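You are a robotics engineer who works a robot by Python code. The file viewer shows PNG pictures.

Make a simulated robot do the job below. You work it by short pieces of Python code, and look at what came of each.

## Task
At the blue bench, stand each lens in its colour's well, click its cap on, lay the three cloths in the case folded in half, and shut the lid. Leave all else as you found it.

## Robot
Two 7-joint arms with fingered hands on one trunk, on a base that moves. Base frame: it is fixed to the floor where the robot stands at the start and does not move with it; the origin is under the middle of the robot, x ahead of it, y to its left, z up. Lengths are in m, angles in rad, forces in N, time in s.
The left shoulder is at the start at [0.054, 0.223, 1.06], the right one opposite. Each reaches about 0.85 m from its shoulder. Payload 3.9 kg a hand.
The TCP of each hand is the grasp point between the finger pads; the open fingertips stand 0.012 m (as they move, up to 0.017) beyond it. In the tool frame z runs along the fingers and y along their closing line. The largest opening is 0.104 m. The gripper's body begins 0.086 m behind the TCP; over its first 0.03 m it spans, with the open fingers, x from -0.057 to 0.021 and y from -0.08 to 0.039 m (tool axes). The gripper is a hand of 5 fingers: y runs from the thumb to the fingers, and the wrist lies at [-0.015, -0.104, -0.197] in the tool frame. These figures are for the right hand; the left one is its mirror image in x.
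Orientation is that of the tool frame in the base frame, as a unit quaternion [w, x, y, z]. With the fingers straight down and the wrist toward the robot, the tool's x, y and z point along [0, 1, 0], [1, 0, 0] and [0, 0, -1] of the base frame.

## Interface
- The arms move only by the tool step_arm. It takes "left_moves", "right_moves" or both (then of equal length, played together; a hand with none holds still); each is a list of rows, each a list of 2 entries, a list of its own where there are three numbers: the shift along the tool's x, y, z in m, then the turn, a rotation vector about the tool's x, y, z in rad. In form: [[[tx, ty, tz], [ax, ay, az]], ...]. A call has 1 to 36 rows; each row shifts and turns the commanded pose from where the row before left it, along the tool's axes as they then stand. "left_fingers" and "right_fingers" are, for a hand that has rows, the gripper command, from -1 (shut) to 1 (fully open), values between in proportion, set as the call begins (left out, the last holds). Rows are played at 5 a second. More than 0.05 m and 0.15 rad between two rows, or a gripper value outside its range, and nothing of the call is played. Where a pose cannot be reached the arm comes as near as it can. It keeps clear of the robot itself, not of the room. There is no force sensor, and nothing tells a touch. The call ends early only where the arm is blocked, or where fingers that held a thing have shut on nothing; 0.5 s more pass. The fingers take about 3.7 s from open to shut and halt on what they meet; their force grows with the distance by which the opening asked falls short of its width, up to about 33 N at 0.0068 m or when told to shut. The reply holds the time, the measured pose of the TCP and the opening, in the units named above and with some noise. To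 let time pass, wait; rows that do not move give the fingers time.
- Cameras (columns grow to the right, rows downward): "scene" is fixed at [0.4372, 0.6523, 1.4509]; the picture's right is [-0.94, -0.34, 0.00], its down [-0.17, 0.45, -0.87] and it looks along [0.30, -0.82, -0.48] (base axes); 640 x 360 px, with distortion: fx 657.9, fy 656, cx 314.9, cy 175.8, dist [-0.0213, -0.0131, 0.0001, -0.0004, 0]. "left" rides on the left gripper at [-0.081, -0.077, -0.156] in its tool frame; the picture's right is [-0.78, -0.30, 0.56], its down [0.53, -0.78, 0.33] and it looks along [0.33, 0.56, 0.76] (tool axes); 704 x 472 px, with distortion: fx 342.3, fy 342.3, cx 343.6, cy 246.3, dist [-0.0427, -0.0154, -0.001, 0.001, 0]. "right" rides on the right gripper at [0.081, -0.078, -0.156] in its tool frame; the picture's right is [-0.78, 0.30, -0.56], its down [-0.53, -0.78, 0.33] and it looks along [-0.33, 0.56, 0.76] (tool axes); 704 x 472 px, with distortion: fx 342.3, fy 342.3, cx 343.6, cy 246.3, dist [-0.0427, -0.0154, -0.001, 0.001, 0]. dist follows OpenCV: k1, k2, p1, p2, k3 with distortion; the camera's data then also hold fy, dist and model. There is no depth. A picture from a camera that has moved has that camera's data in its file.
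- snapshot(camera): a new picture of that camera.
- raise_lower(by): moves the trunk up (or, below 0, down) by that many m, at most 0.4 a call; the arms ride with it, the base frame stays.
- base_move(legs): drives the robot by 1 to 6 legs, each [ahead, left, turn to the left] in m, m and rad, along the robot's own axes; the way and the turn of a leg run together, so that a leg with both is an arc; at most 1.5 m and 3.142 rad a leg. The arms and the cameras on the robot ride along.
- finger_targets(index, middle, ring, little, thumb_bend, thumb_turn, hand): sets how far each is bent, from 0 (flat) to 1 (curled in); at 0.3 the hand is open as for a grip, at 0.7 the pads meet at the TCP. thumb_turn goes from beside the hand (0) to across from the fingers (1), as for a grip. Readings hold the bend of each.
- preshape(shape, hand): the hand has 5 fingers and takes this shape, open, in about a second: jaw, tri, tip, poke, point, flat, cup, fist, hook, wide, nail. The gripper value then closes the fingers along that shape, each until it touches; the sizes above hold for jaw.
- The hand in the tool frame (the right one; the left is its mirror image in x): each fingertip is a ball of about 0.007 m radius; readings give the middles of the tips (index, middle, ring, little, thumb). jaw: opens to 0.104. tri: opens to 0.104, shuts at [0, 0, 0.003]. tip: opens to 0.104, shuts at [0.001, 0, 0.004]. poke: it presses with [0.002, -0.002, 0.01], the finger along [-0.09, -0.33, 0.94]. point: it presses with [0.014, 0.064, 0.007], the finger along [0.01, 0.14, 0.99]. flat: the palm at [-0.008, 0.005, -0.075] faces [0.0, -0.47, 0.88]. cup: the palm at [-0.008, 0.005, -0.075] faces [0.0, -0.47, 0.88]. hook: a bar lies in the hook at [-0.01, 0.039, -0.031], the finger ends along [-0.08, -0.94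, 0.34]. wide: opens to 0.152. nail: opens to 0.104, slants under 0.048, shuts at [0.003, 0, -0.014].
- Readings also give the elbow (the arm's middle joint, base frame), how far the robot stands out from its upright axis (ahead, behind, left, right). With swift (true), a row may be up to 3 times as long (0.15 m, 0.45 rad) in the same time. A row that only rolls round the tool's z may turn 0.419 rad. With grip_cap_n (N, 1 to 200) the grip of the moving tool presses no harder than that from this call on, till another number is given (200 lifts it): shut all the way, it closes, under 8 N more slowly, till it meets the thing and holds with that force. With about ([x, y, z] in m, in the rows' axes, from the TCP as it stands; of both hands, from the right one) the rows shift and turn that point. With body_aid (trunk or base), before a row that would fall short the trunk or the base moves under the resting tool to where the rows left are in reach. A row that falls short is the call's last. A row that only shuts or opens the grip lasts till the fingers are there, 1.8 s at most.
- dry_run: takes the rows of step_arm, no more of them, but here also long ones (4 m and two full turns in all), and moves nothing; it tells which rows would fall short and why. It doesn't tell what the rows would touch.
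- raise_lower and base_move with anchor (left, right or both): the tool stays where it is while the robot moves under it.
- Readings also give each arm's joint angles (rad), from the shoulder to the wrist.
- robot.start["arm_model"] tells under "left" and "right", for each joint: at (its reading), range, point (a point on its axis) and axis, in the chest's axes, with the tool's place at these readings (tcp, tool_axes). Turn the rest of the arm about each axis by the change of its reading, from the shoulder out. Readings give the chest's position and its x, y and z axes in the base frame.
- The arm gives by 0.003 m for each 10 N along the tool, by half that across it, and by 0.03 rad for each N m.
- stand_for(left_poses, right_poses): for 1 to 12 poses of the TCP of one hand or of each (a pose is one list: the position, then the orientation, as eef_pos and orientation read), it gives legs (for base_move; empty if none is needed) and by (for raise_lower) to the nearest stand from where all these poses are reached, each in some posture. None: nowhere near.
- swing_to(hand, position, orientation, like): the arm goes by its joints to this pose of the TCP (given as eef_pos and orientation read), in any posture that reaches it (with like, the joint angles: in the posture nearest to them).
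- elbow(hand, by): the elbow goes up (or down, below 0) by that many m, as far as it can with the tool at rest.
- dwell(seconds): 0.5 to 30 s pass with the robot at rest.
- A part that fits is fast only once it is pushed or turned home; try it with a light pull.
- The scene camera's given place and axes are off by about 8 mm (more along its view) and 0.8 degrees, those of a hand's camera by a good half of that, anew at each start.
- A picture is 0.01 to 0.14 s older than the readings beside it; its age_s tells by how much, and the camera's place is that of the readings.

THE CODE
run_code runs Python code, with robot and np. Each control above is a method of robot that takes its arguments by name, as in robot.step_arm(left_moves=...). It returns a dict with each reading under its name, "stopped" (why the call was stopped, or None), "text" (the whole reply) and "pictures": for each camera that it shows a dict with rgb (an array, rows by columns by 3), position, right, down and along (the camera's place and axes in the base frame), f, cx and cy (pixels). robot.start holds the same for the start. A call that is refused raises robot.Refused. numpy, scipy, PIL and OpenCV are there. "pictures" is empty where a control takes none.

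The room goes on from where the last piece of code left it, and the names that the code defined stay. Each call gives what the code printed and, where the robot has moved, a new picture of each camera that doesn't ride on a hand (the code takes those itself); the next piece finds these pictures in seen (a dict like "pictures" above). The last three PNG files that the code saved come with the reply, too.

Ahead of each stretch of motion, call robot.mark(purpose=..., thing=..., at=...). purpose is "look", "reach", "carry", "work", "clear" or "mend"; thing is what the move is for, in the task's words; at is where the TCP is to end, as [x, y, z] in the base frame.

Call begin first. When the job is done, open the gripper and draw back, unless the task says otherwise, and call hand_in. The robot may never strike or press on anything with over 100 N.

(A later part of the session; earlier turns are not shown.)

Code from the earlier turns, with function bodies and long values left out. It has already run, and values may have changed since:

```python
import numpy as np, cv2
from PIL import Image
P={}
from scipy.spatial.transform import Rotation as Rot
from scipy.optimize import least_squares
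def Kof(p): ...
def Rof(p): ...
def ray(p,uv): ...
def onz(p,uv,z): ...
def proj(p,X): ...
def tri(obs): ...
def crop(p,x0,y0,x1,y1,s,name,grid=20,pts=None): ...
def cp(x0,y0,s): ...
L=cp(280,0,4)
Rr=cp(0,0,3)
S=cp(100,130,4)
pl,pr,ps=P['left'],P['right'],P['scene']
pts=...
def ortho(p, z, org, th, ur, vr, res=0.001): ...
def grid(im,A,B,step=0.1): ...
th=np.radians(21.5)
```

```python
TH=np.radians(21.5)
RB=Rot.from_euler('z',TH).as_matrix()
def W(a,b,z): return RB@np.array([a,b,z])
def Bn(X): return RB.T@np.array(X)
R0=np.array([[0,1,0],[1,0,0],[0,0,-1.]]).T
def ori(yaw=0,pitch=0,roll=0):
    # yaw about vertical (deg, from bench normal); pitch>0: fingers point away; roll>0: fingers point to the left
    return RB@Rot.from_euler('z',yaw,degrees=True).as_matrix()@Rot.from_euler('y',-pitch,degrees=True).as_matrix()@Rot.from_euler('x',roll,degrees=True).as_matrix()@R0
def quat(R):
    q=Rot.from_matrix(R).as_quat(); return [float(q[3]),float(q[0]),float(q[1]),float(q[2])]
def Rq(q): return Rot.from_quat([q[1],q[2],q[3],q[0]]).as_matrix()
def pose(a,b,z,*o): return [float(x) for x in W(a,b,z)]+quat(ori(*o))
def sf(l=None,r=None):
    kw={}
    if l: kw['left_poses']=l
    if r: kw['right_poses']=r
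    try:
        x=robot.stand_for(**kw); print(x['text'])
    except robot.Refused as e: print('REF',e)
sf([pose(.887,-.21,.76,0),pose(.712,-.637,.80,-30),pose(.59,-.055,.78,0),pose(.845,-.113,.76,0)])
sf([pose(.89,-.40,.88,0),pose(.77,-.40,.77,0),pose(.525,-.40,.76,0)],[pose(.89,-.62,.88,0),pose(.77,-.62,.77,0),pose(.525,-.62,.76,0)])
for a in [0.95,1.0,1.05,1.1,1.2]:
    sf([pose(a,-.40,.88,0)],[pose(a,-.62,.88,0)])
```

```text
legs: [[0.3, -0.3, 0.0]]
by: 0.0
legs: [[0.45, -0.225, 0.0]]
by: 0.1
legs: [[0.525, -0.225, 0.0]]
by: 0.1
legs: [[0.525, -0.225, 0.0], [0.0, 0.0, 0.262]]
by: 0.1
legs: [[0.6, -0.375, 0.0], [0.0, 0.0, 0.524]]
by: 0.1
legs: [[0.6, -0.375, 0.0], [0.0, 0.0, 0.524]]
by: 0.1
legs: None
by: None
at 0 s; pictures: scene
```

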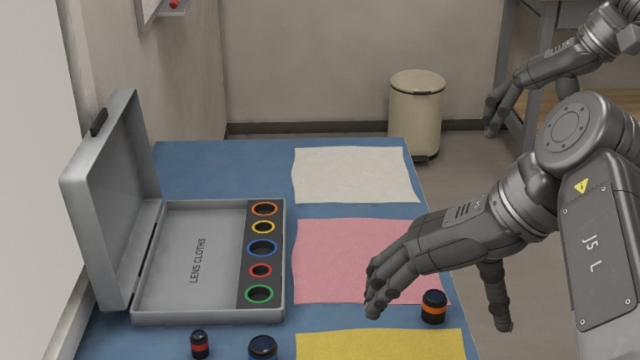

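```python
AM=robot.start['arm_model']
def rotm(ax,t):
    x,y,z=ax;K=np.array([[0,-z,y],[z,0,-x],[-y,x,0]]);return np.eye(3)+np.sin(t)*K+(1-np.cos(t))*K@K
def orth(M):
    U,S_,Vt=np.linalg.svd(M);return U@Vt
MD={}
for h in AM:
    m=AM[h];MD[h]=dict(q0=np.array(m['at']),rg=np.array(m['range']),pt=np.array(m['point']),ax=np.array([np.array(a)/np.linalg.norm(a) for a in m['axis']]),tcp=np.array(m['tcp']),R=orth(np.array(m['tool_axes']).T))
def fk(h,q,full=False):
    m=MD[h];R=np.eye(3);t=np.zeros(3);ps=[];ax=[]
    for i in range(7):
        ps.append(R@m['pt'][i]+t);ax.append(R@m['ax'][i])
        Ri=rotm(m['ax'][i],q[i]-m['q0'][i]);ti=m['pt'][i]-Ri@m['pt'][i]
        t=R@ti+t;R=R@Ri
    p=R@m['tcp']+t;Rt=R@m['R']
    return (p,Rt,np.array(ps),np.array(ax)) if full else (p,Rt)
def chest(r): return np.array(r['chest position']),orth(np.array(r['chest axes']).T)
c0,Rc0=chest(robot.start)
for h in MD:
    p,R=fk(h,robot.start[h+'_joint angles']);print(c0+Rc0@p,robot.start[h+'_eef_pos'],np.round(Rc0@R,3))
def ik(h,p,R,ch,q0,it=60,mid=0.02):
    c,Rc=ch;pt=Rc.T@(p-c);Rt=Rc.T@R;m=MD[h];q=np.array(q0,float);lo,hi=m['rg'][:,0]+.03,m['rg'][:,1]-.03
    for k in range(it):
        pp,RR,ps,ax=fk(h,q,True)
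        e=np.r_[pt-pp,0.3*Rot.from_matrix(Rt@RR.T).as_rotvec()]
        J=np.r_[np.cross(ax,pp-ps).T,0.3*ax.T]
        free=np.ones(7)
        for _ in range(2):
            Jf=J*free;dq=Jf.T@np.linalg.solve(Jf@Jf.T+1e-4*np.eye(6),e)
            b=((q<=lo+1e-6)&(dq<0))|((q>=hi-1e-6)&(dq>0))
            if not b.any():break
            free[b]=0
        n=np.abs(dq).max()
        if n>.3:dq*=.3/n
        q=np.clip(q+dq,lo,hi)
        if np.linalg.norm(e)<2e-4:break
    return q,np.linalg.norm(e)
def chest_at(a,b,hd=0,c=c0,Rc=Rc0):
    Rz=Rot.from_euler('z',TH+np.radians(hd)).as_matrix();return W(a,b,0)+Rz@c,Rz@Rc
qL=robot.start['left_joint angles'];qR=robot.start['right_joint angles']
T={'lens_y':(.59,-.055,.78),'lens_g':(.725,-.148,.78),'lens_b':(.695,-.253,.78),'lens_r':(.79,-.282,.78),'lens_o':(.437,-.35,.78),'cap_g':(.845,-.113,.757),'cap_o':(.887,-.21,.757),'cap_r?':(.88,-.05,.757),'wg':(.712,-.385,.79),'wb':(.712,-.508,.79),'wo':(.712,-.637,.79)}
for ab in [(0.15,-.45),(0.2,-.45),(0.2,-.40),(0.24,-.45)]:
    print(ab)
    ch=chest_at(*ab)
    for k,v in T.items():
        s=''
        for yaw in [-75,-60,-45,-30,-15,0,15,30]:
            q,e=ik('left',W(*v),ori(yaw),ch,qL); s+=' %4d:%s'%(yaw,'ok ' if e<1e-3 else '%3d'%(e*1000))
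        print('  %-7s'%k,s)
```

```text
[0.48961167 0.13599452 1.01511442] [0.4905, 0.1359, 1.0137] [[-0.002  1.     0.   ]
 [ 1.     0.002 -0.001]
 [-0.001  0.    -1.   ]]
[ 0.43193959 -0.2257181   1.0433838 ] [0.4332, -0.2259, 1.0426] [[ 0.001  1.    -0.001]
 [ 1.    -0.001  0.001]
 [ 0.001 -0.001 -1.   ]]
(0.15, -0.45)
  lens_y    -75:ok   -60:ok   -45:ok   -30:ok   -15:ok     0:ok    15:ok    30:ok 
  lens_g    -75:ok   -60:ok   -45:ok   -30:ok   -15:ok     0:ok    15:ok    30:ok 
  lens_b    -75:ok   -60:ok   -45:ok   -30:ok   -15:ok     0:ok    15:ok    30:ok 
  lens_r    -75:ok   -60:ok   -45:ok   -30:ok   -15:ok     0:ok    15:ok    30:ok 
  lens_o    -75:  5  -60: 25  -45: 43  -30: 55  -15: 57    0: 48   15: 32   30: 13
  cap_g     -75: 39  -60: 18  -45:ok   -30:ok   -15:ok     0:ok    15:ok    30:ok 
  cap_o     -75: 58  -60: 34  -45: 19  -30:ok   -15:ok     0:ok    15:ok    30:ok 
  cap_r?    -75: 85  -60: 70  -45: 39  -30: 19  -15:ok     0:ok    15:ok    30:ok 
  wg        -75:ok   -60:ok   -45:ok   -30:ok   -15:ok     0:ok    15:ok    30:ok 
  wb        -75:ok   -60:ok   -45:ok   -30:ok   -15:ok     0:ok    15:ok    30:ok 
  wo        -75:ok   -60:ok   -45:ok   -30:ok   -15:ok     0:ok    15:  2   30: 41
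(0.2, -0.45)
  lens_y    -75:ok   -60:ok   -45:ok   -30:ok   -15:ok     0:ok    15:ok    30:ok 
  lens_g    -75:ok   -60:ok   -45:ok   -30:ok   -15:ok     0:ok    15:ok    30:ok 
  lens_b    -75:ok   -60:ok   -45:ok   -30:ok   -15:ok     0:ok    15:ok    30:ok 
  lens_r    -75:ok   -60:ok   -45:ok   -30:ok   -15:ok     0:ok    15:ok    30:ok 
  lens_o    -75: 43  -60: 64  -45: 81  -30: 92  -15: 89    0: 74   15: 55   30: 35
  cap_g     -75:ok   -60:ok   -45:ok   -30:ok   -15:ok     0:ok    15:ok    30:ok 
  cap_o     -75: 13  -60:ok   -45:ok   -30:ok   -15:ok     0:ok    15:ok    30:ok 
  cap_r?    -75: 48  -60: 24  -45:ok   -30:ok   -15:ok     0:ok    15:ok    30:ok 
  wg        -75:ok   -60:ok   -45:ok   -30:ok   -15:ok     0:ok    15:ok    30:ok 
  wb        -75:ok   -60:ok   -45:ok   -30:ok   -15:ok     0:ok    15:ok    30:ok 
  wo        -75:ok   -60:ok   -45:ok   -30:ok   -15:ok     0:ok    15:ok    30: 28
(0.2, -0.4)
  lens_y    -75:ok   -60:ok   -45:ok   -30:ok   -15:ok     0:ok    15:ok    30:ok 
  lens_g    -75:ok   -60:ok   -45:ok   -30:ok   -15:ok     0:ok    15:ok    30:ok 
  lens_b    -75:ok   -60:ok   -45:ok   -30:ok   -15:ok     0:ok    15:ok    30:ok 
  lens_r    -75:ok   -60:ok   -45:ok   -30:ok   -15:ok     0:ok    15:ok    30:ok 
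  lens_o    -75: 34  -60: 52  -45: 65  -30: 66  -15: 57    0: 40   15: 20   30: 19
  cap_g     -75:ok   -60:ok   -45:ok   -30:ok   -15:ok     0:ok    15:ok    30:ok 
  cap_o     -75:  1  -60:ok   -45:ok   -30:ok   -15:ok     0:ok    15:ok    30:ok 
  cap_r?    -75: 30  -60: 23  -45:ok   -30:ok   -15:ok     0:ok    15:ok    30:ok 
  wg        -75:ok   -60:ok   -45:ok   -30:ok   -15:ok     0:ok    15:ok    30:ok 
  wb        -75:ok   -60:ok   -45:ok   -30:ok   -15:ok     0:ok    15:ok    30:ok 
  wo        -75:ok   -60:ok   -45:ok   -30:ok   -15:ok     0: 25   15: 65   30: 92
(0.24, -0.45)
  lens_y    -75:ok   -60:ok   -45:ok   -30:ok   -15:ok     0:ok    15:ok    30:ok 
  lens_g    -75:ok   -60:ok   -45:ok   -30:ok   -15:ok     0:ok    15:ok    30:ok 
  lens_b    -75:ok   -60:ok   -45:ok   -30:ok   -15:ok     0:ok    15:ok    30:ok 
  lens_r    -75:ok   -60:ok   -45:ok   -30:ok   -15:ok     0:ok    15:ok    30:ok 
  lens_o    -75: 72  -60: 93  -45:111  -30:117  -15:105    0: 86   15: 66   30: 60
  cap_g     -75:ok   -60:ok   -45:ok   -30:ok   -15:ok     0:ok    15:ok    30:ok 
  cap_o     -75:ok   -60:ok   -45:ok   -30:ok   -15:ok     0:ok    15:ok    30:ok 
  cap_r?    -75: 15  -60:ok   -45:ok   -30:ok   -15:ok     0:ok    15:ok    30:ok 
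  wg        -75:ok   -60:ok   -45:ok   -30:ok   -15:ok     0:ok    15:ok    30:ok 
  wb        -75:ok   -60:ok   -45:ok   -30:ok   -15:ok     0:ok    15:ok    30:ok 
  wo        -75:ok   -60:ok   -45:ok   -30:ok   -15:ok     0:ok    15:ok    30: 21
at 0 s; pictures: none, as the robot has not moved
```

```python
import pickle,time
ST={'r':robot.start}
def upd(r):
    if 'left_eef_pos' in r: ST['r']=r
    return r
def leg_to(a,b,hd=0):
    x,y,h=ST['r']['robot x, y, heading'];d=W(a,b,0)[:2]-np.array([x,y]);t=TH+np.radians(hd)-h
    d=np.array([[np.cos(h),np.sin(h)],[-np.sin(h),np.cos(h)]])@d
    if abs(t)>1e-6:
        V=np.array([[np.sin(t),-(1-np.cos(t))],[1-np.cos(t),np.sin(t)]])/t;d=np.linalg.solve(V,d)
    return [float(d[0]),float(d[1]),float(t)]
SN=[]
def snap(c,tag=''):
    r=upd(robot.snapshot(camera=c));p=r['pictures'][c];p['cam']=c;p['tag']=tag;p['r']={k:v for k,v in r.items() if k not in('pictures','text')};SN.append(p);return p
def save(p,name,s=2): Image.fromarray(cv2.resize(p['rgb'],None,fx=s,fy=s,interpolation=cv2.INTER_CUBIC)).save(name)
for c in P:
    P[c]['cam']=c;P[c]['tag']='start';P[c]['r']={k:v for k,v in robot.start.items() if k not in('pictures','text','arm_model')};SN.append(P[c])
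lg=leg_to(0.07,-0.45);print(lg)
robot.mark(purpose='reach',thing='the lenses at the blue bench',at=[float(x) for x in W(0.07+0.433,-0.45-0.226,1.04)])
r=upd(robot.base_move(legs=[lg]));print(r['text'])
print(Bn([*r['robot x, y, heading'][:2],0]))
for c in ['scene','left','right']: save(snap(c,'stand1'),c+'.png')
```

```text
[0.15005004605831326, -0.4340748195305443, 0.3732457891787809]
t: 2.9
left_eef_pos: [0.6364, -0.1023, 1.0139]
left_orientation: [0.0, 0.566, 0.825, -0.001]
left_opening: 0.1037
left_shape: jaw
left_bend: [0.3, 0.3, 0.3, 0.3, 0.3, 0.97]
left_fingertips: [[-0.0063, 0.0577, 0.0032], [0.0102, 0.059, 0.0051], [0.0278, 0.0604, 0.0001], [0.0429, 0.0568, -0.0198], [-0.0002, -0.0589, 0.0018]]
left_joint angles: [1.909, 0.73, -1.271, 2.016, 1.255, -1.698, 1.216]
left_elbow: [0.362, 0.102, 1.113]
right_eef_pos: [0.7119, -0.4608, 1.0434]
right_orientation: [0.0, 0.566, 0.824, -0.001]
right_opening: 0.1037
right_shape: jaw
right_bend: [0.3, 0.3, 0.3, 0.3, 0.3, 0.97]
right_fingertips: [[0.0062, 0.0574, 0.0036], [-0.0117, 0.059, 0.0038], [-0.028, 0.0587, 0.0], [-0.0429, 0.0571, -0.019], [0.0, -0.0593, 0.0024]]
right_joint angles: [-0.063, 2.309, 0.623, 2.18, 1.768, -1.016, 1.068]
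right_elbow: [0.504, -0.79, 1.281]
trunk travel left (down, up): [-0.184, 0.208]
robot x, y, heading: [0.2314, -0.4079, 0.365]
stands out: [0.56, 0.42, 0.5, 0.54]
chest position: [0.2426, -0.3995, 1.0659]
chest axes: [[0.9229, 0.3527, -0.1547], [-0.3571, 0.9341, -0.0008], [0.1442, 0.056, 0.988]]
[ 0.06580277 -0.46432571  0.        ]
at 3 s; pictures: scene, scene.png, left.png, right.png
```

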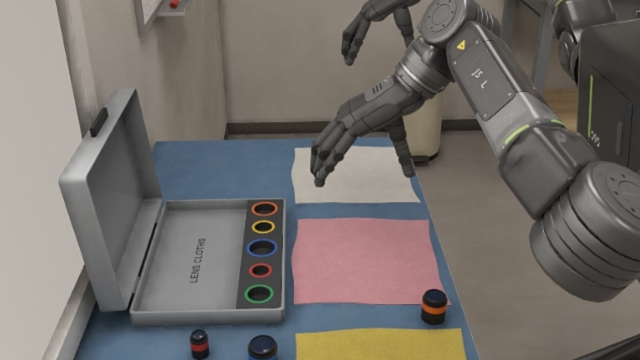

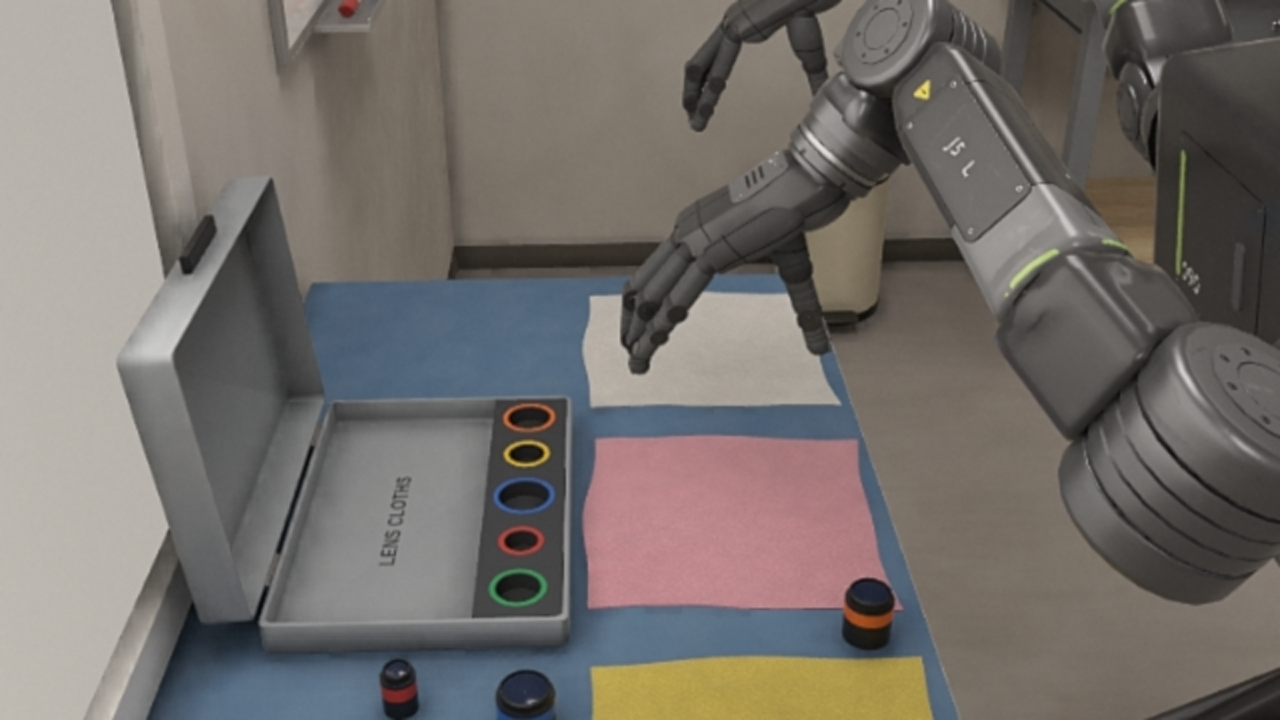

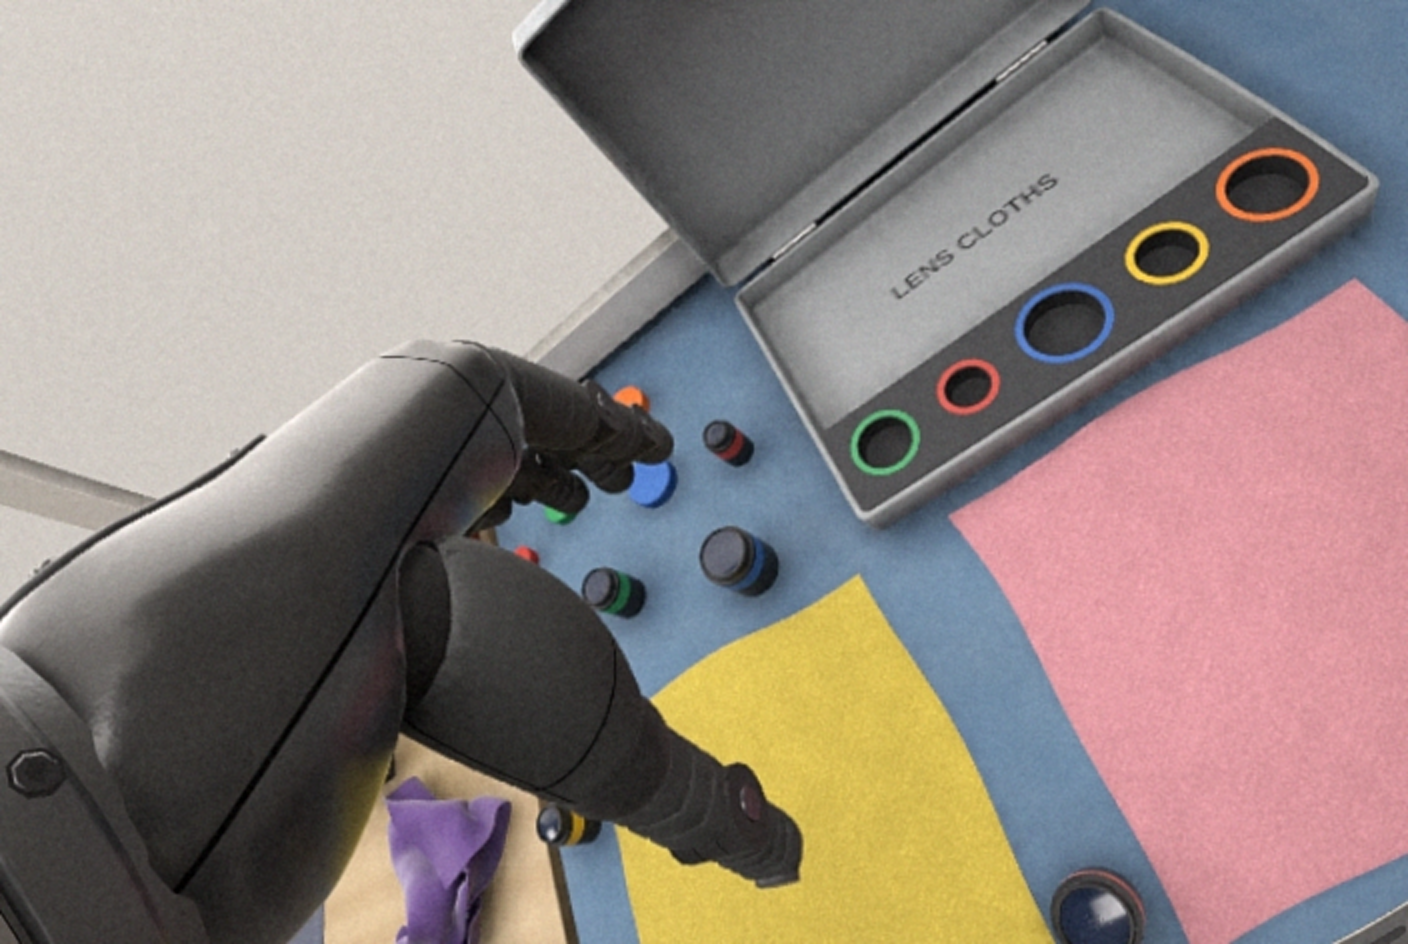

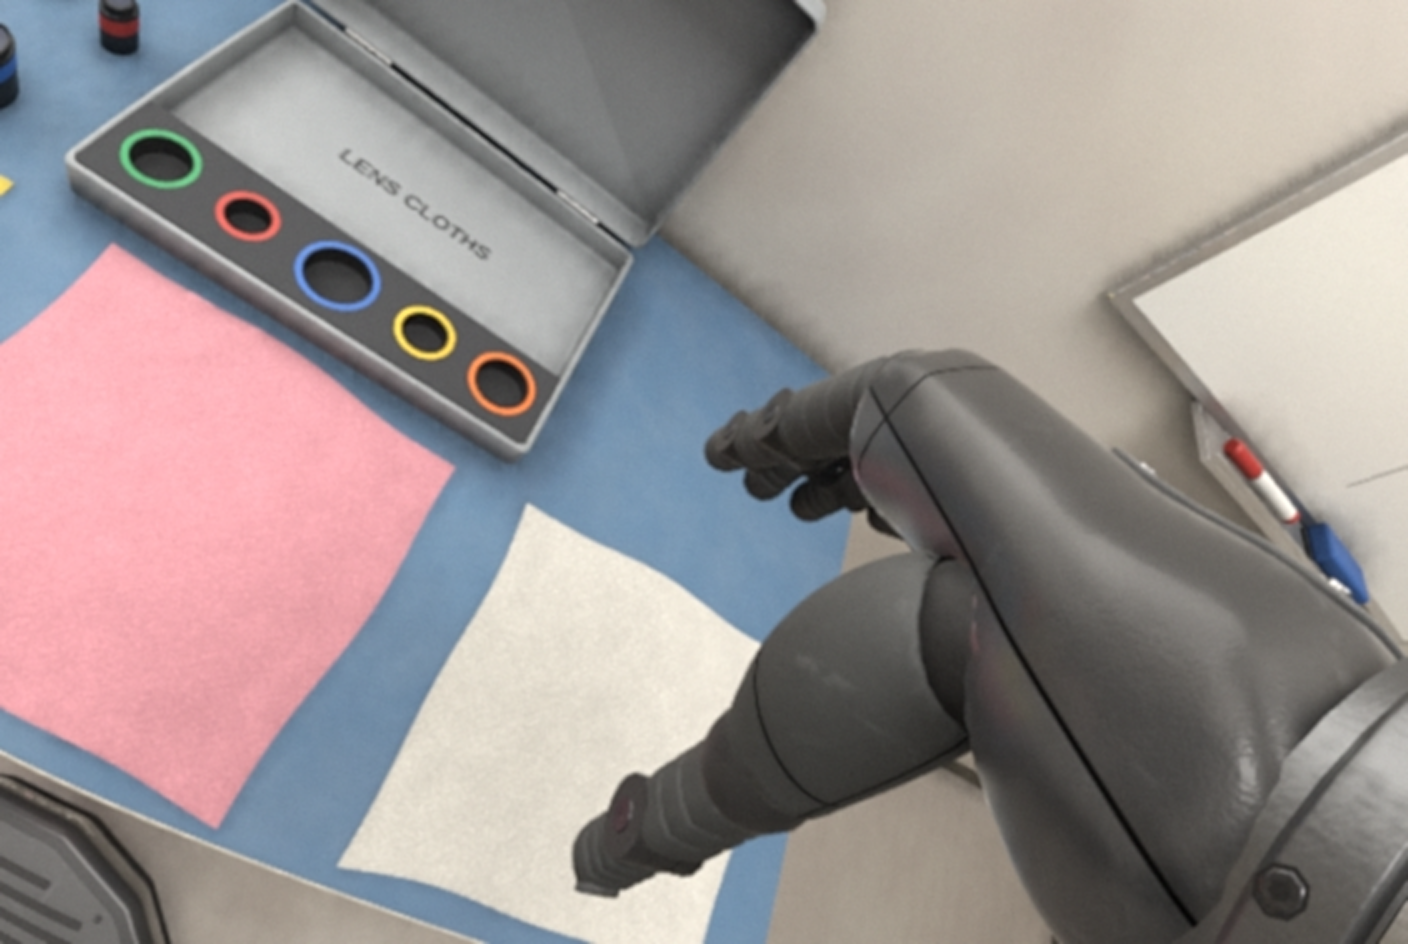

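```python
def onb(p,uv,b):
    o,d=ray(p,uv);o=Bn(o);d=Bn(d);return o+d*(b-o[1])/d[1]
ps=SN[-3]
for uv in [(580,40),(579,100),(580,140),(639,290),(639,320),(600,305),(530,245)]:
    print(uv,np.round(onb(ps,uv,-.46),3),np.round(onb(ps,uv,-.35),3))
pl2,pr2=SN[-2],SN[-1]
print('red cap',Bn(onz(pl2,(263.5,279),0.76)))
# ring fit by colour
def hsv(p): return cv2.cvtColor(p['rgb'],cv2.COLOR_RGB2HSV)
crop(pl2,400,60,700,260,5,'a.png')
crop(pr2,40,50,290,230,5,'b.png')
crop(pl2,230,170,420,440,5,'c.png')
```

```text
(580, 40) [ 0.243 -0.46   1.167] [ 0.292 -0.35   1.201]
(579, 100) [ 0.227 -0.46   1.074] [ 0.278 -0.35   1.12 ]
(580, 140) [ 0.212 -0.46   1.007] [ 0.265 -0.35   1.061]
(639, 290) [ 0.045 -0.46   0.707] [ 0.118 -0.35   0.797]
(639, 320) [ 0.028 -0.46   0.637] [ 0.103 -0.35   0.735]
(600, 305) [ 0.109 -0.46   0.674] [ 0.174 -0.35   0.769]
(530, 245) [ 0.259 -0.46   0.809] [ 0.306 -0.35   0.887]
red cap [ 0.81776065 -0.06462923  0.76      ]
at 3 s; pictures: a.png, b.png, c.png
```

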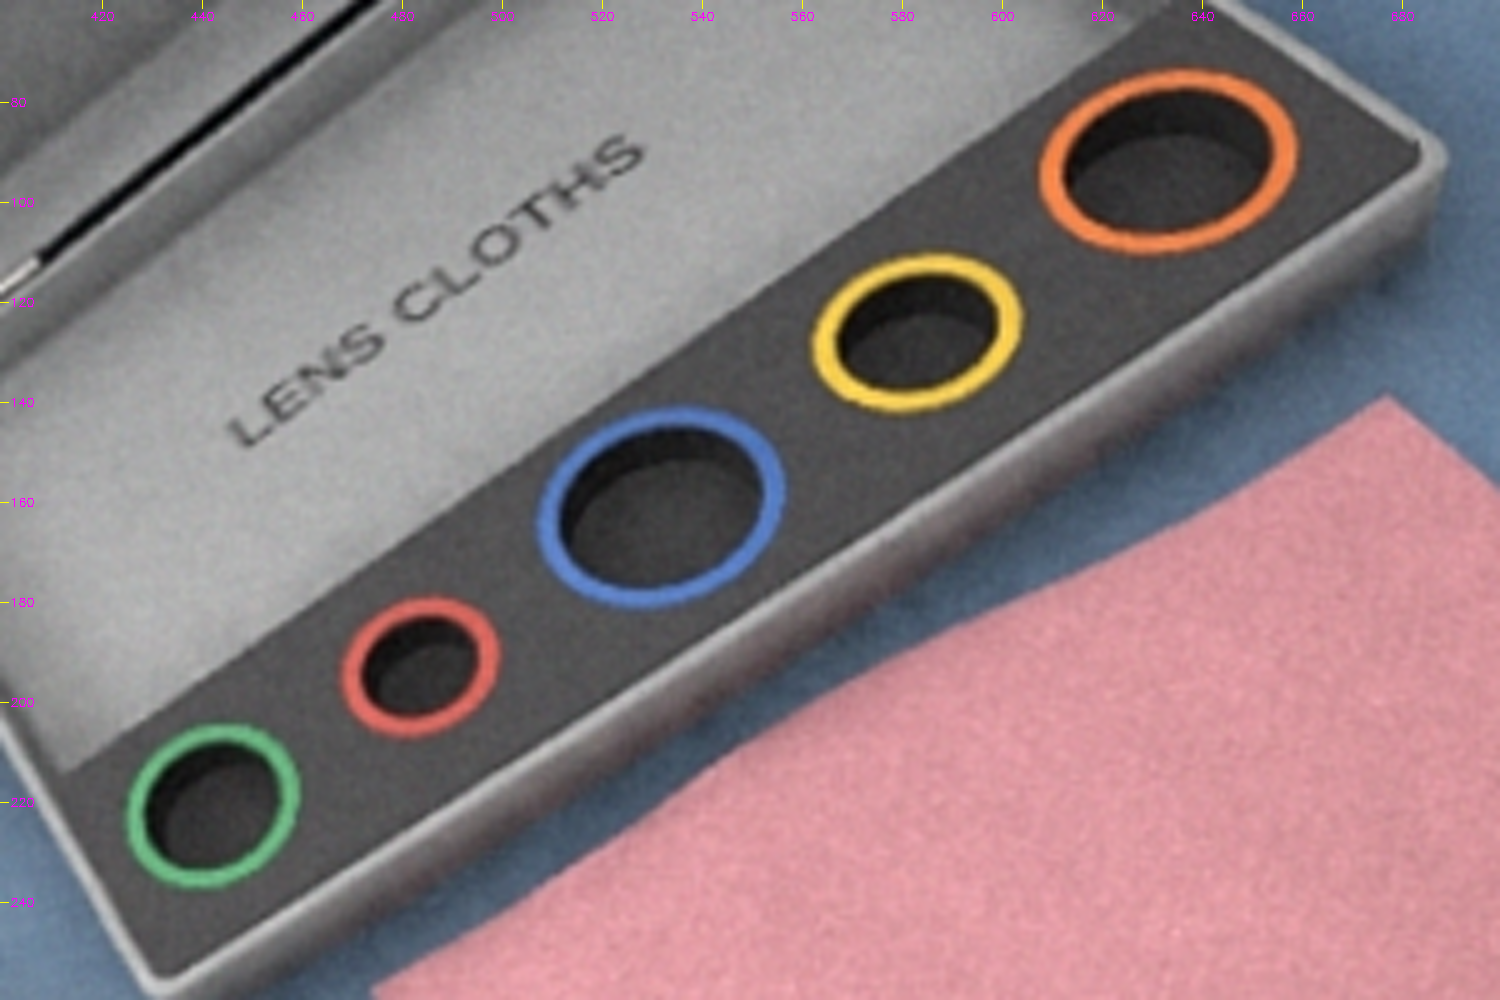

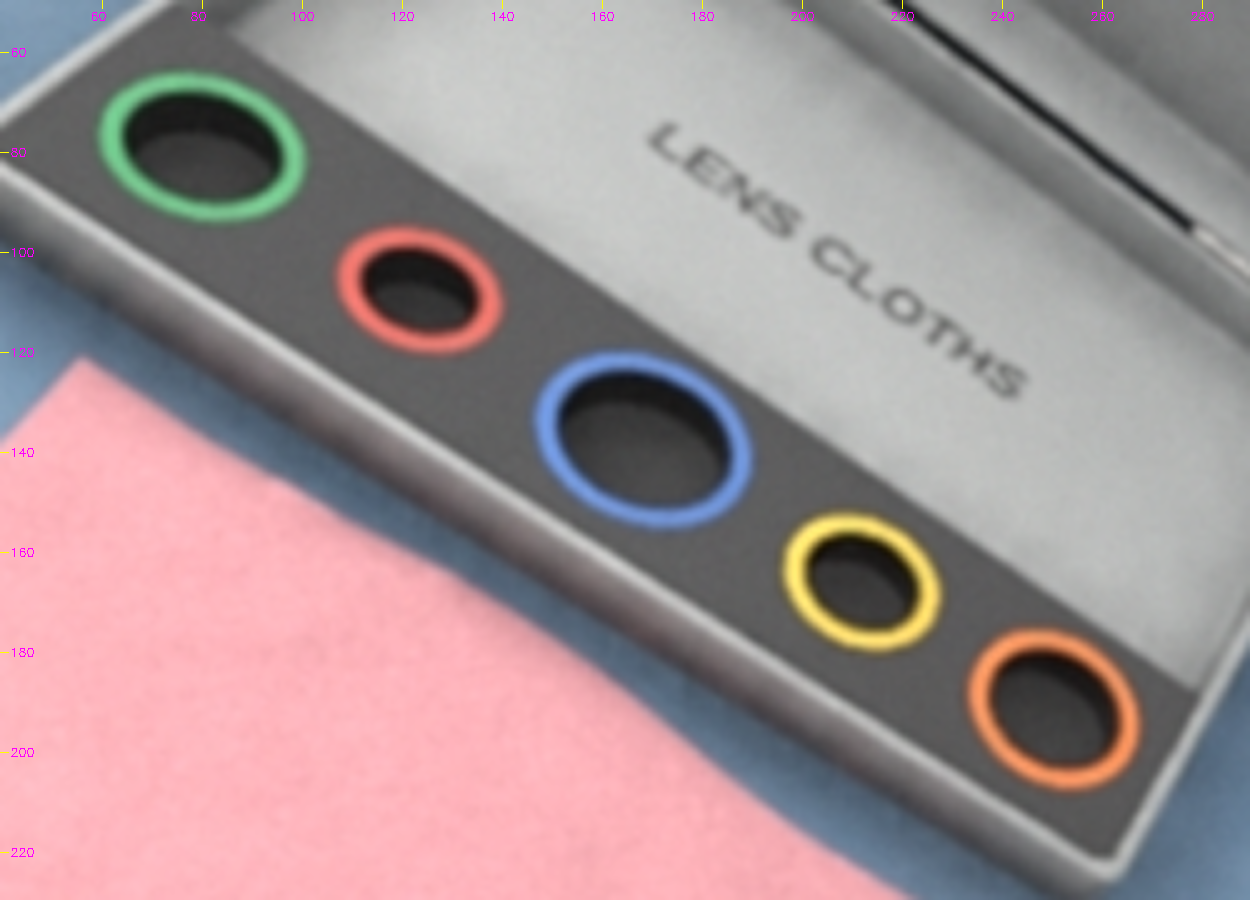

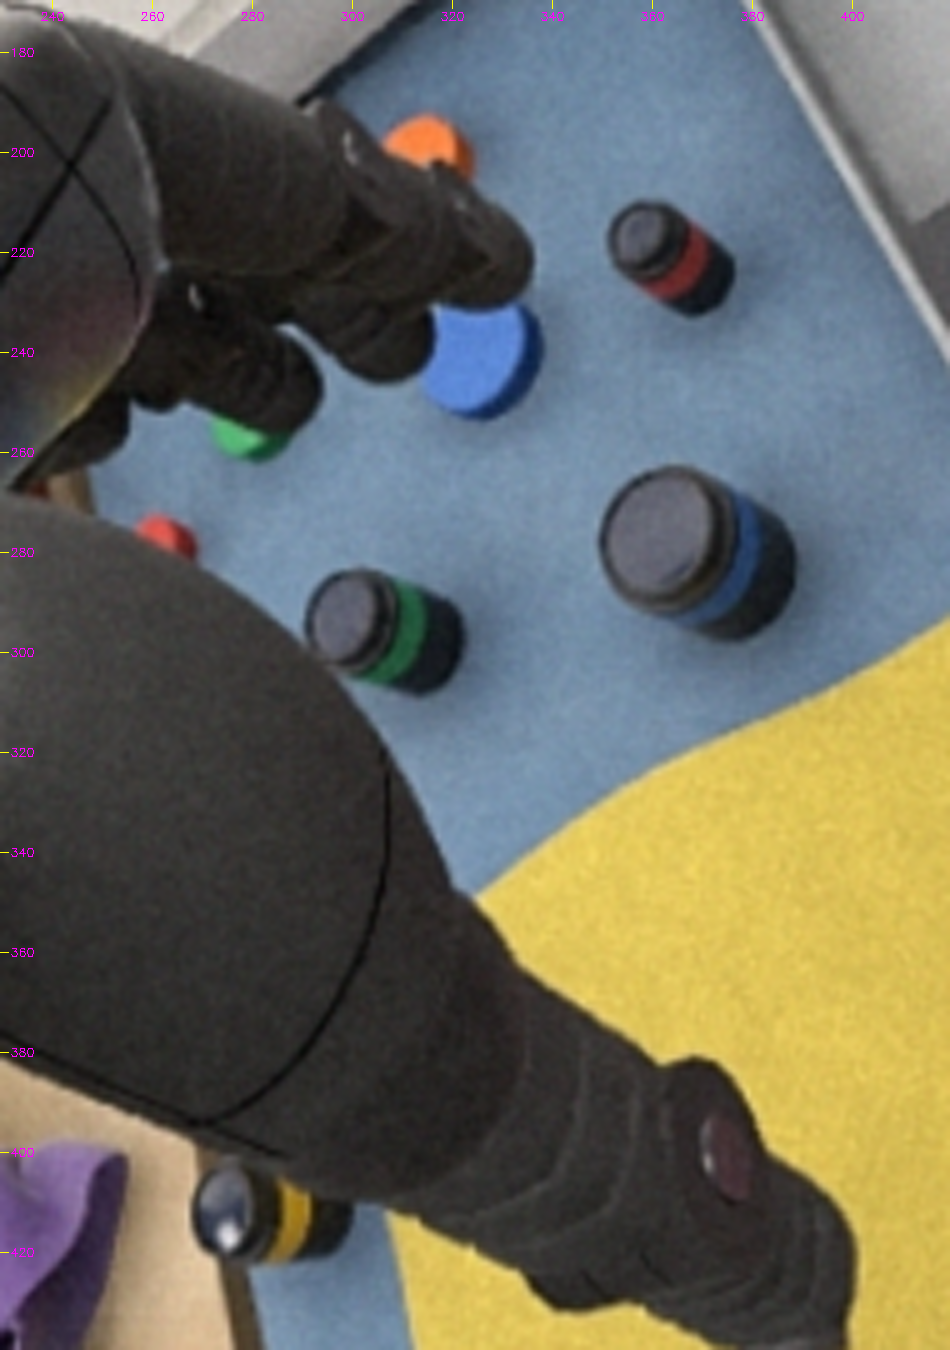

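```python
t0=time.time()
for i in range(4):
    r=robot.snapshot(camera='left');p=r['pictures']['left'];print(r['t'],p['position'],p['along'],p['right'],r['left_eef_pos'],r['left_orientation'],r['robot x, y, heading'])
print(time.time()-t0, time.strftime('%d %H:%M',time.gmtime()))
STAND=[1]
for p in SN: p['stand']=0 if p['tag']=='start' else 1
def snap(c,tag='',n=4):
    ps_=[];rs=[]
    for i in range(n):
        r=upd(robot.snapshot(camera=c));ps_.append(r['pictures'][c]);rs.append(r)
    p=dict(ps_[-1])
    for k in ['position','right','down','along']: p[k]=np.mean([q[k] for q in ps_],0)
    p['rgb']=np.round(np.mean([q['rgb'] for q in ps_],0)).astype('u1')
    p['cam']=c;p['tag']=tag;p['stand']=STAND[0];p['r']={k:v for k,v in r.items() if k not in('pictures','text')}
    for h in ['left','right']:
        for k in ['_eef_pos','_orientation','_fingertips']: p['r'][h+k]=np.mean([np.array(x[h+k])*(np.sign(np.dot(x[h+k],r[h+k])) if k=='_orientation' else 1) for x in rs],0)
    SN.append(p);return p
SN[3:]=[]
ps=snap('scene','stand1');pl2=snap('left','stand1');pr2=snap('right','stand1')
for p,h in[(pl2,'left'),(pr2,'right')]:
    Rt=Rq(p['r'][h+'_orientation']);print(Rt.T@(p['position']-p['r'][h+'_eef_pos']),np.round(Rt.T@Rof(p),4))
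    tips=np.array(p['r'][h+'_fingertips'])@Rt.T+p['r'][h+'_eef_pos']
    crop(p,220,170,480,472,4,h+'.png',pts=list(proj(p,tips))+list(proj(p,[p['r'][h+'_eef_pos']])))
```

```text
Traceback (most recent call last):
  File "code9", line 4, in <module>
    r=robot.snapshot(camera='left');p=r['pictures']['left'];print(r['t'],p['position'],p['along'],p['right'],r['left_eef_pos'],r['left_orientation'],r['robot x, y, heading'])
                                                                  ~^^^^^
KeyError: 't'
at 3 s; pictures: none, as the robot has not moved
```

```python
print(r.keys(), r['text'])
for i in range(4):
    r=robot.snapshot(camera='left');p=r['pictures']['left'];print(p['position'],p['along'],p['right'],p['rgb'][100,100],p['age_s'])
```

```text
dict_keys(['stopped', 'text', 'taken', 'pictures']) taken
[ 0.5949 -0.2073  1.169 ] [ 0.3968  0.5099 -0.7632] [ 0.0023 -0.8321 -0.5547] [201 197 190] 0.053
[ 0.5949 -0.2073  1.169 ] [ 0.3968  0.5099 -0.7632] [ 0.0023 -0.8321 -0.5547] [229 222 216] 0.053
[ 0.5949 -0.2073  1.169 ] [ 0.3968  0.5099 -0.7632] [ 0.0023 -0.8321 -0.5547] [214 210 200] 0.053
[ 0.5949 -0.2073  1.169 ] [ 0.3968  0.5099 -0.7632] [ 0.0023 -0.8321 -0.5547] [222 213 209] 0.053
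at 3 s; pictures: none, as the robot has not moved
```

```python
STAND=[1]
for p in SN: p['stand']=0 if p['tag']=='start' else 1
def snap(c,tag='',n=5):
    ps_=[robot.snapshot(camera=c)['pictures'][c] for i in range(n)]
    p=dict(ps_[-1])
    p['rgb']=np.round(np.mean([q['rgb'] for q in ps_],0)).astype('u1')
    p['cam']=c;p['tag']=tag;p['stand']=STAND[0];p['r']={k:v for k,v in ST['r'].items() if k not in('pictures','text')}
    p['i']=len(SN);SN.append(p);return p
SN[3:]=[]
for i,p in enumerate(SN):p['i']=i
ps=snap('scene','stand1');pl2=snap('left','stand1');pr2=snap('right','stand1')
for p,h in[(SN[1],'left'),(SN[2],'right'),(pl2,'left'),(pr2,'right')]:
    Rt=Rq(p['r'][h+'_orientation']);print(Rt.T@(p['position']-p['r'][h+'_eef_pos']),np.round(Rt.T@Rof(p),4).tolist())
    tips=np.array(p['r'][h+'_fingertips'])@Rt.T+p['r'][h+'_eef_pos']
    crop(p,220,170,480,472,4,h+'.png',pts=list(proj(p,tips))+list(proj(p,[p['r'][h+'_eef_pos']])))
```

```text
[-0.08299247 -0.07635496 -0.15468494] [[-0.7769, 0.5335, 0.3343], [-0.2946, -0.7774, 0.5558], [0.5564, 0.3333, 0.7611]]
[ 0.0807     -0.07784071 -0.15568042] [[-0.7757, -0.5354, -0.3341], [0.2959, -0.7762, 0.5567], [-0.5574, 0.333, 0.7606]]
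[-0.08320216 -0.07676552 -0.15487968] [[-0.7765, 0.5345, 0.3338], [-0.2964, -0.7772, 0.555], [0.5561, 0.332, 0.7619]]
[ 0.08092137 -0.07771342 -0.15576382] [[-0.7759, -0.5347, -0.3347], [0.2958, -0.7771, 0.5556], [-0.5572, 0.3321, 0.7611]]
at 3 s; pictures: left.png, right.png
```

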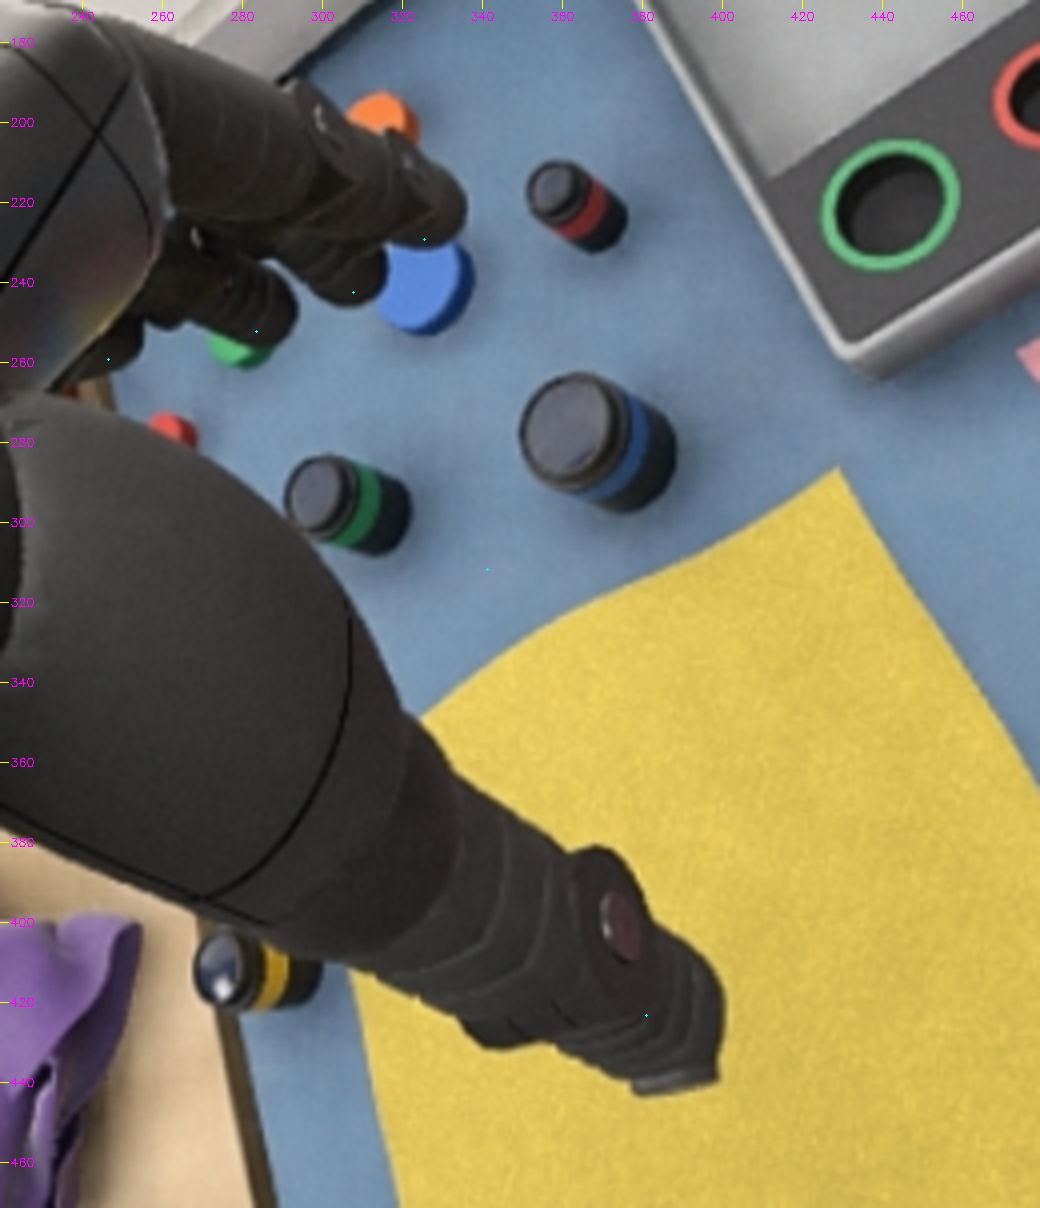

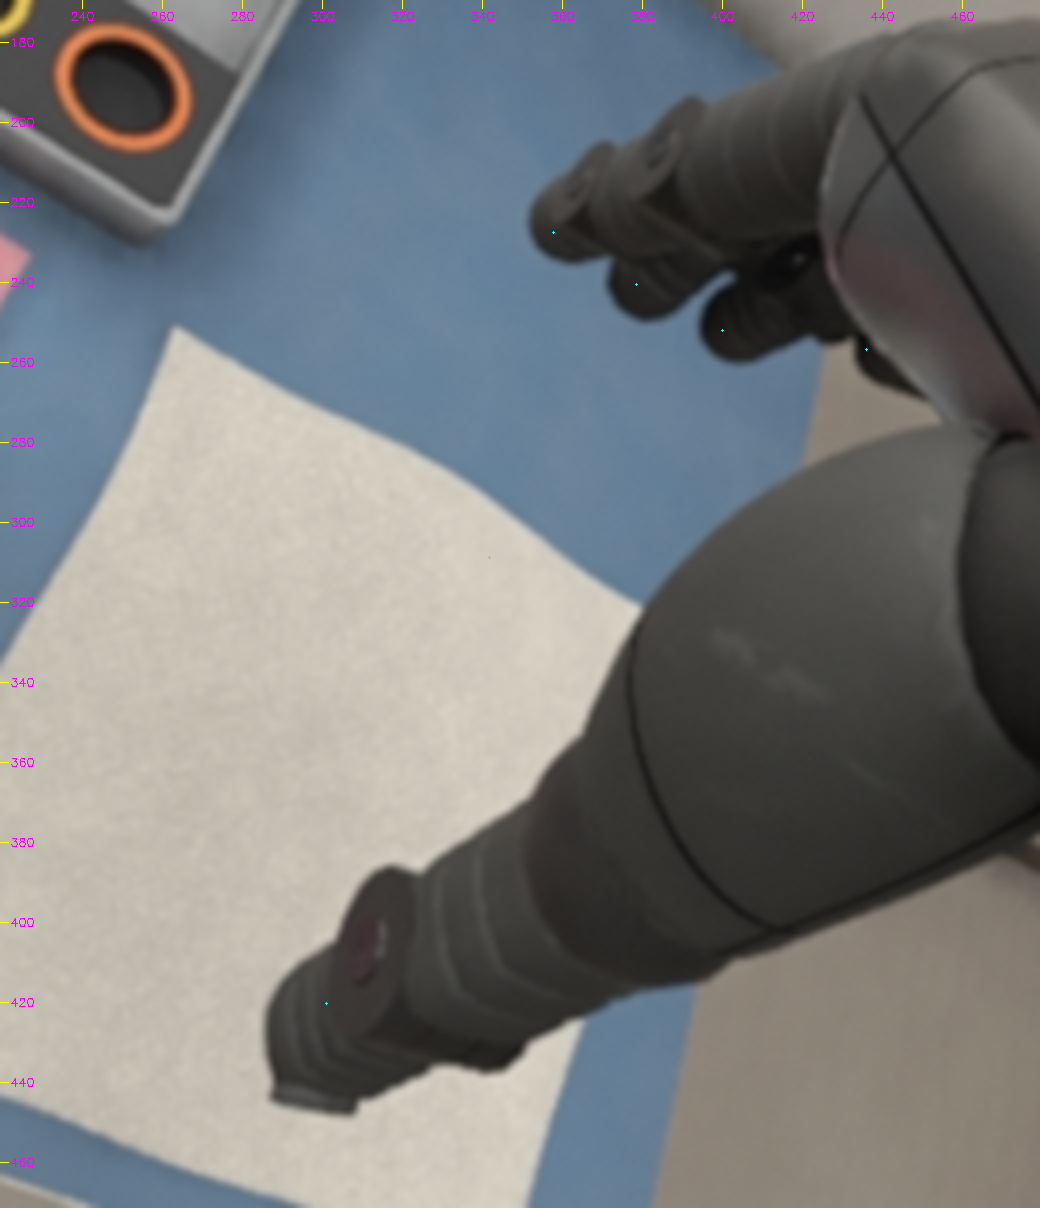

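```python
from scipy.ndimage import map_coordinates
COL=['g','r','b','y','o']
# --- state of the estimate (bench coords a,b,z ; true frame = stand 1)
EST={'cam_left':np.zeros(6),'cam_right':np.zeros(6),'cam_scene':np.zeros(6),'stand0':np.zeros(3),'zb':np.array([0.749]),'zw':np.array([0.774])}
for c,b,rr in zip(COL,[-.385,-.445,-.508,-.575,-.637],[.021,.0165,.025,.019,.0235]): EST['well_'+c]=np.array([.712,b,rr])
for c,v in {'g':(.725,-.148,.0165),'r':(.79,-.282,.0125),'b':(.695,-.253,.021),'y':(.59,-.055,.015),'o':(.437,-.35,.019)}.items():
    EST['lens_'+c]=np.array(v[:2]);EST['lsh_'+c]=np.array([v[2],0.040])
for c,v in {'g':(.845,-.113,.0175),'r':(.812,-.058,.0135),'b':(.80,-.203,.022),'y':(.683,-.087,.016),'o':(.887,-.21,.02)}.items():
    EST['cap_'+c]=np.array(v[:2]);EST['csh_'+c]=np.array([v[2],0.010])
EST['neck']=np.array([0.002,0.006])
def campose(p,E=None):
    E=E or EST
    R=RB.T@Rof(p);t=RB.T@np.array(p['position']);d=E['cam_'+p['cam']]
    t=t+R@d[:3];R=R@Rot.from_rotvec(d[3:]).as_matrix()
    k='img%d'%p['i']
    if k in E:
        d=E[k];t=t+R@d[:3];R=R@Rot.from_rotvec(d[3:]).as_matrix()
    k='stand%d'%p['stand']
    if p['cam']!='scene' and k in E:
        s=E[k];Rz=rotm((0,0,1),s[2]);c_=np.array([.7,-.45,0]);t=Rz@(t-c_)+c_+np.array([s[0],s[1],0]);R=Rz@R
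    return t,R
def pj(p,X,cam=None):
    t,R=cam or campose(p);Xc=(np.atleast_2d(X)-t)@R
    x=Xc[:,0]/Xc[:,2];y=Xc[:,1]/Xc[:,2];r2=x*x+y*y;k1,k2,p1,p2,k3=p['dist'];f=1+k1*r2+k2*r2*r2
    uv=np.stack([p['f']*(x*f+2*p1*x*y+p2*(r2+2*x*x))+p['cx'],p['fy']*(y*f+p1*(r2+2*y*y)+2*p2*x*y)+p['cy']],-1)
    uv[(Xc[:,2]<0.02)|(r2>2.3)]=-9999
    return uv
def rays(p,uv,cam=None):
    t,R=cam or campose(p);n=cv2.undistortPointsIter(np.array(uv,float).reshape(-1,1,2),Kof(p),np.array(p['dist'],float),None,None,(3,30,1e-9))[:,0]
    d=np.c_[n,np.ones(len(n))]@R.T;return t,d/np.linalg.norm(d,axis=1)[:,None]
def bz(p,uv,z,cam=None):
    t,d=rays(p,uv,cam);return t+d*((z-t[2])/d[:,2])[:,None]
def tri2(obs):
    A=np.zeros((3,3));b=np.zeros(3)
    for p,uv in obs:
        o,d=rays(p,[uv]);d=d[0];M=np.eye(3)-np.outer(d,d);A+=M;b+=M@o
    X=np.linalg.solve(A,b);return X,[np.round(pj(p,X)[0]-np.array(uv),1).tolist() for p,uv in obs]
ANG=np.linspace(0,2*np.pi,72,endpoint=False);CS=np.c_[np.cos(ANG),np.sin(ANG),0*ANG]
def samp(p,uv):
    if 'fl' not in p: p['fl']=p['rgb'].astype('f4')
    sh=uv.shape[:-1];u=uv.reshape(-1,2)
    return np.stack([map_coordinates(p['fl'][:,:,k],[u[:,1],u[:,0]],order=1,mode='constant',cval=np.nan) for k in range(3)],-1).reshape(*sh,3)
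def colness(rgb,c):
    R,G,B=rgb[...,0],rgb[...,1],rgb[...,2]
    return {'g':G-(R+B)/2,'r':R-(G+B)/2,'b':B-(R+G)/2,'y':(R+G)/2-B,'o':R-B}[c]
def ring_obs(p,c,search=0.012):
    a,b,rr=EST['well_'+c];z=EST['zw'][0];cam=campose(p);C=np.array([a,b,z])
    best=(-1e9,None)
    for da in np.arange(-search,search+1e-6,.002):
        for db in np.arange(-search,search+1e-6,.002):
            v=np.nan_to_num(colness(samp(p,pj(p,C+[da,db,0]+CS[::3]*rr,cam)),c)).mean()
            if v>best[0]:best=(v,C+[da,db,0])
    C=best[1]
    for it in range(3):
        rs=rr+np.linspace(-.0055,.0055,45);X=C+CS[:,None,:]*rs[None,:,None]
        v=colness(samp(p,pj(p,X.reshape(-1,3),cam).reshape(72,45,2)),c)
        pk=v.max(1);ok=np.isfinite(pk)
        if ok.sum()<25:return None
        ref=np.percentile(pk[ok],85)
        if ref<35:return None
        ok&=(pk>0.72*ref)&(v[:,0]<.35*pk)&(v[:,-1]<.35*pk)
        w=np.clip(v-0.4*pk[:,None],0,None);wd=(w>0).sum(1)
        if ok.sum()<25:return None
        ok&=abs(wd-np.median(wd[ok]))<.25*np.median(wd[ok])
        if ok.sum()<25:return None
        rm=(w[ok]*rs).sum(1)/w[ok].sum(1);Xp=C+CS[ok]*rm[:,None]
        f=least_squares(lambda x:np.linalg.norm(Xp[:,:2]-x[:2],axis=1)-x[2],[C[0],C[1],rr],loss='soft_l1',f_scale=2e-4)
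        C=np.array([f.x[0],f.x[1],z]);rr=f.x[2]
    uv=pj(p,Xp,cam);cc=pj(p,C,cam)
    tn=pj(p,Xp+1e-4*np.c_[-CS[ok][:,1],CS[ok][:,0],0*rm],cam)-uv;n=np.c_[tn[:,1],-tn[:,0]];n/=np.linalg.norm(n,axis=1)[:,None];n*=np.sign(((uv-cc)*n).sum(1))[:,None]
    return dict(i=p['i'],obj='well_'+c,uv=uv[::2],n=n[::2],fit=(C,rr,ok.sum(),np.std(f.fun)))
def model(obj,E=None):
    E=E or EST;k,c=obj.split('_')
    if k=='well': a,b,rr=E[obj];return np.array([a,b,E['zw'][0]])+CS*rr
    a,b=E[obj][:2];z=E['zb'][0]
    if k=='lens':
        r_,h=E['lsh_'+c];dn,hn=E['neck'];cir=[(r_,0),(r_,h-hn),(r_-dn,h)]
    if k=='cap':
        r_,h=E['csh_'+c];cir=[(r_,0),(r_,h)]
    return np.concatenate([np.array([a,b,z+zz])+CS*rr for rr,zz in cir])
def hullpts(U,N=48):
    H=cv2.convexHull(U.astype('f4'))[:,0].astype(float);H2=np.r_[H,H[:1]];d=np.diff(H2,axis=0);l=np.linalg.norm(d,axis=1);s=np.r_[0,np.cumsum(l)]
    ss=np.linspace(0,s[-1],N,endpoint=False);j=np.clip(np.searchsorted(s,ss,side='right')-1,0,len(l)-1)
    q=H2[j]+d[j]*((ss-s[j])/l[j])[:,None];n=np.c_[d[j,1],-d[j,0]]/l[j][:,None];n*=np.sign(((q-H.mean(0))*n).sum(1))[:,None]
    return q,n
def sil_obs(p,obj,search=6,X=None,rng=3.0,minn=14):
    U=pj(p,model(obj) if X is None else X)
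    if U.min()<-60 or U[:,0].max()>760 or U[:,1].max()>530:return None
    q,n=hullpts(U);k,c=obj.split('_')
    def con(q):
        i_=samp(p,q-1.8*n);o=samp(p,q+1.8*n)
        if k=='lens': return np.nan_to_num(np.clip(o.mean(-1)-i_.mean(-1),0,90)*(i_.mean(-1)<95))
        return np.nan_to_num(np.clip(colness(i_,c)-colness(o,c),0,70))
    sh=max(((con(q+[du,dv]).sum(),du,dv) for du in np.arange(-search,search+.1,1) for dv in np.arange(-search,search+.1,1)))
    q=q+sh[1:];ts=np.arange(-rng-1,rng+1.01,.25);pr_=samp(p,q[:,None]+n[:,None]*ts[None,:,None])
    g=np.linalg.norm(pr_[:,4:]-pr_[:,:-4],axis=-1);tg=ts[2:-2];uv=[];nn=[]
    for j in range(len(q)):
        if not np.isfinite(g[j]).all():continue
        o=pr_[j,-3];i_=pr_[j,4]
        if o.max()<95:continue
        if k=='lens' and o.mean()-i_.mean()<30:continue
        if k=='cap' and colness(i_,c)-colness(o,c)<18:continue
        m=np.argmax(g[j])
        if m<3 or m>len(tg)-4 or g[j,m]<18:continue
        lo=m;hi=m
        while lo>0 and g[j,lo-1]>.5*g[j,m]:lo-=1
        while hi<len(tg)-1 and g[j,hi+1]>.5*g[j,m]:hi+=1
        w=g[j,lo:hi+1]-.5*g[j,m];uv.append(q[j]+n[j]*(w*tg[lo:hi+1]).sum()/w.sum());nn.append(n[j])
    if len(uv)<minn:return None
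    return dict(i=p['i'],obj=obj,uv=np.array(uv),n=np.array(nn),fit=sh)
OBS=[]
for p in SN:
    if p['i']==0: continue
    for c in COL:
        o=ring_obs(p,c,0.02)
        if o: OBS.append(o);print(p['i'],p['cam'],c,np.round(o['fit'][0],4),round(o['fit'][1],4),o['fit'][2],round(o['fit'][3],5))
```

```text
1 left g [ 0.709  -0.3857  0.774 ] 0.0204 66 9e-05
1 left r [ 0.7095 -0.4463  0.774 ] 0.0164 72 8e-05
2 right g [ 0.7109 -0.3811  0.774 ] 0.0203 58 0.00012
3 scene g [ 0.7163 -0.3874  0.774 ] 0.0207 67 0.00012
3 scene r [ 0.7168 -0.4493  0.774 ] 0.0165 46 0.0001
3 scene b [ 0.7174 -0.5154  0.774 ] 0.0248 39 0.00015
4 left g [ 0.7097 -0.382   0.774 ] 0.0204 72 6e-05
4 left r [ 0.7104 -0.4423  0.774 ] 0.0164 72 4e-05
4 left b [ 0.7111 -0.5066  0.774 ] 0.0245 72 6e-05
4 left y [ 0.7118 -0.5721  0.774 ] 0.0185 72 4e-05
4 left o [ 0.7126 -0.6346  0.774 ] 0.0226 72 5e-05
5 right g [ 0.7092 -0.3777  0.774 ] 0.0203 72 9e-05
5 right r [ 0.7101 -0.4376  0.774 ] 0.0163 72 7e-05
5 right b [ 0.7109 -0.5016  0.774 ] 0.0244 72 7e-05
5 right y [ 0.7118 -0.5668  0.774 ] 0.0183 72 9e-05
5 right o [ 0.7126 -0.629   0.774 ] 0.0224 72 0.0001
at 3 s; pictures: none, as the robot has not moved
```

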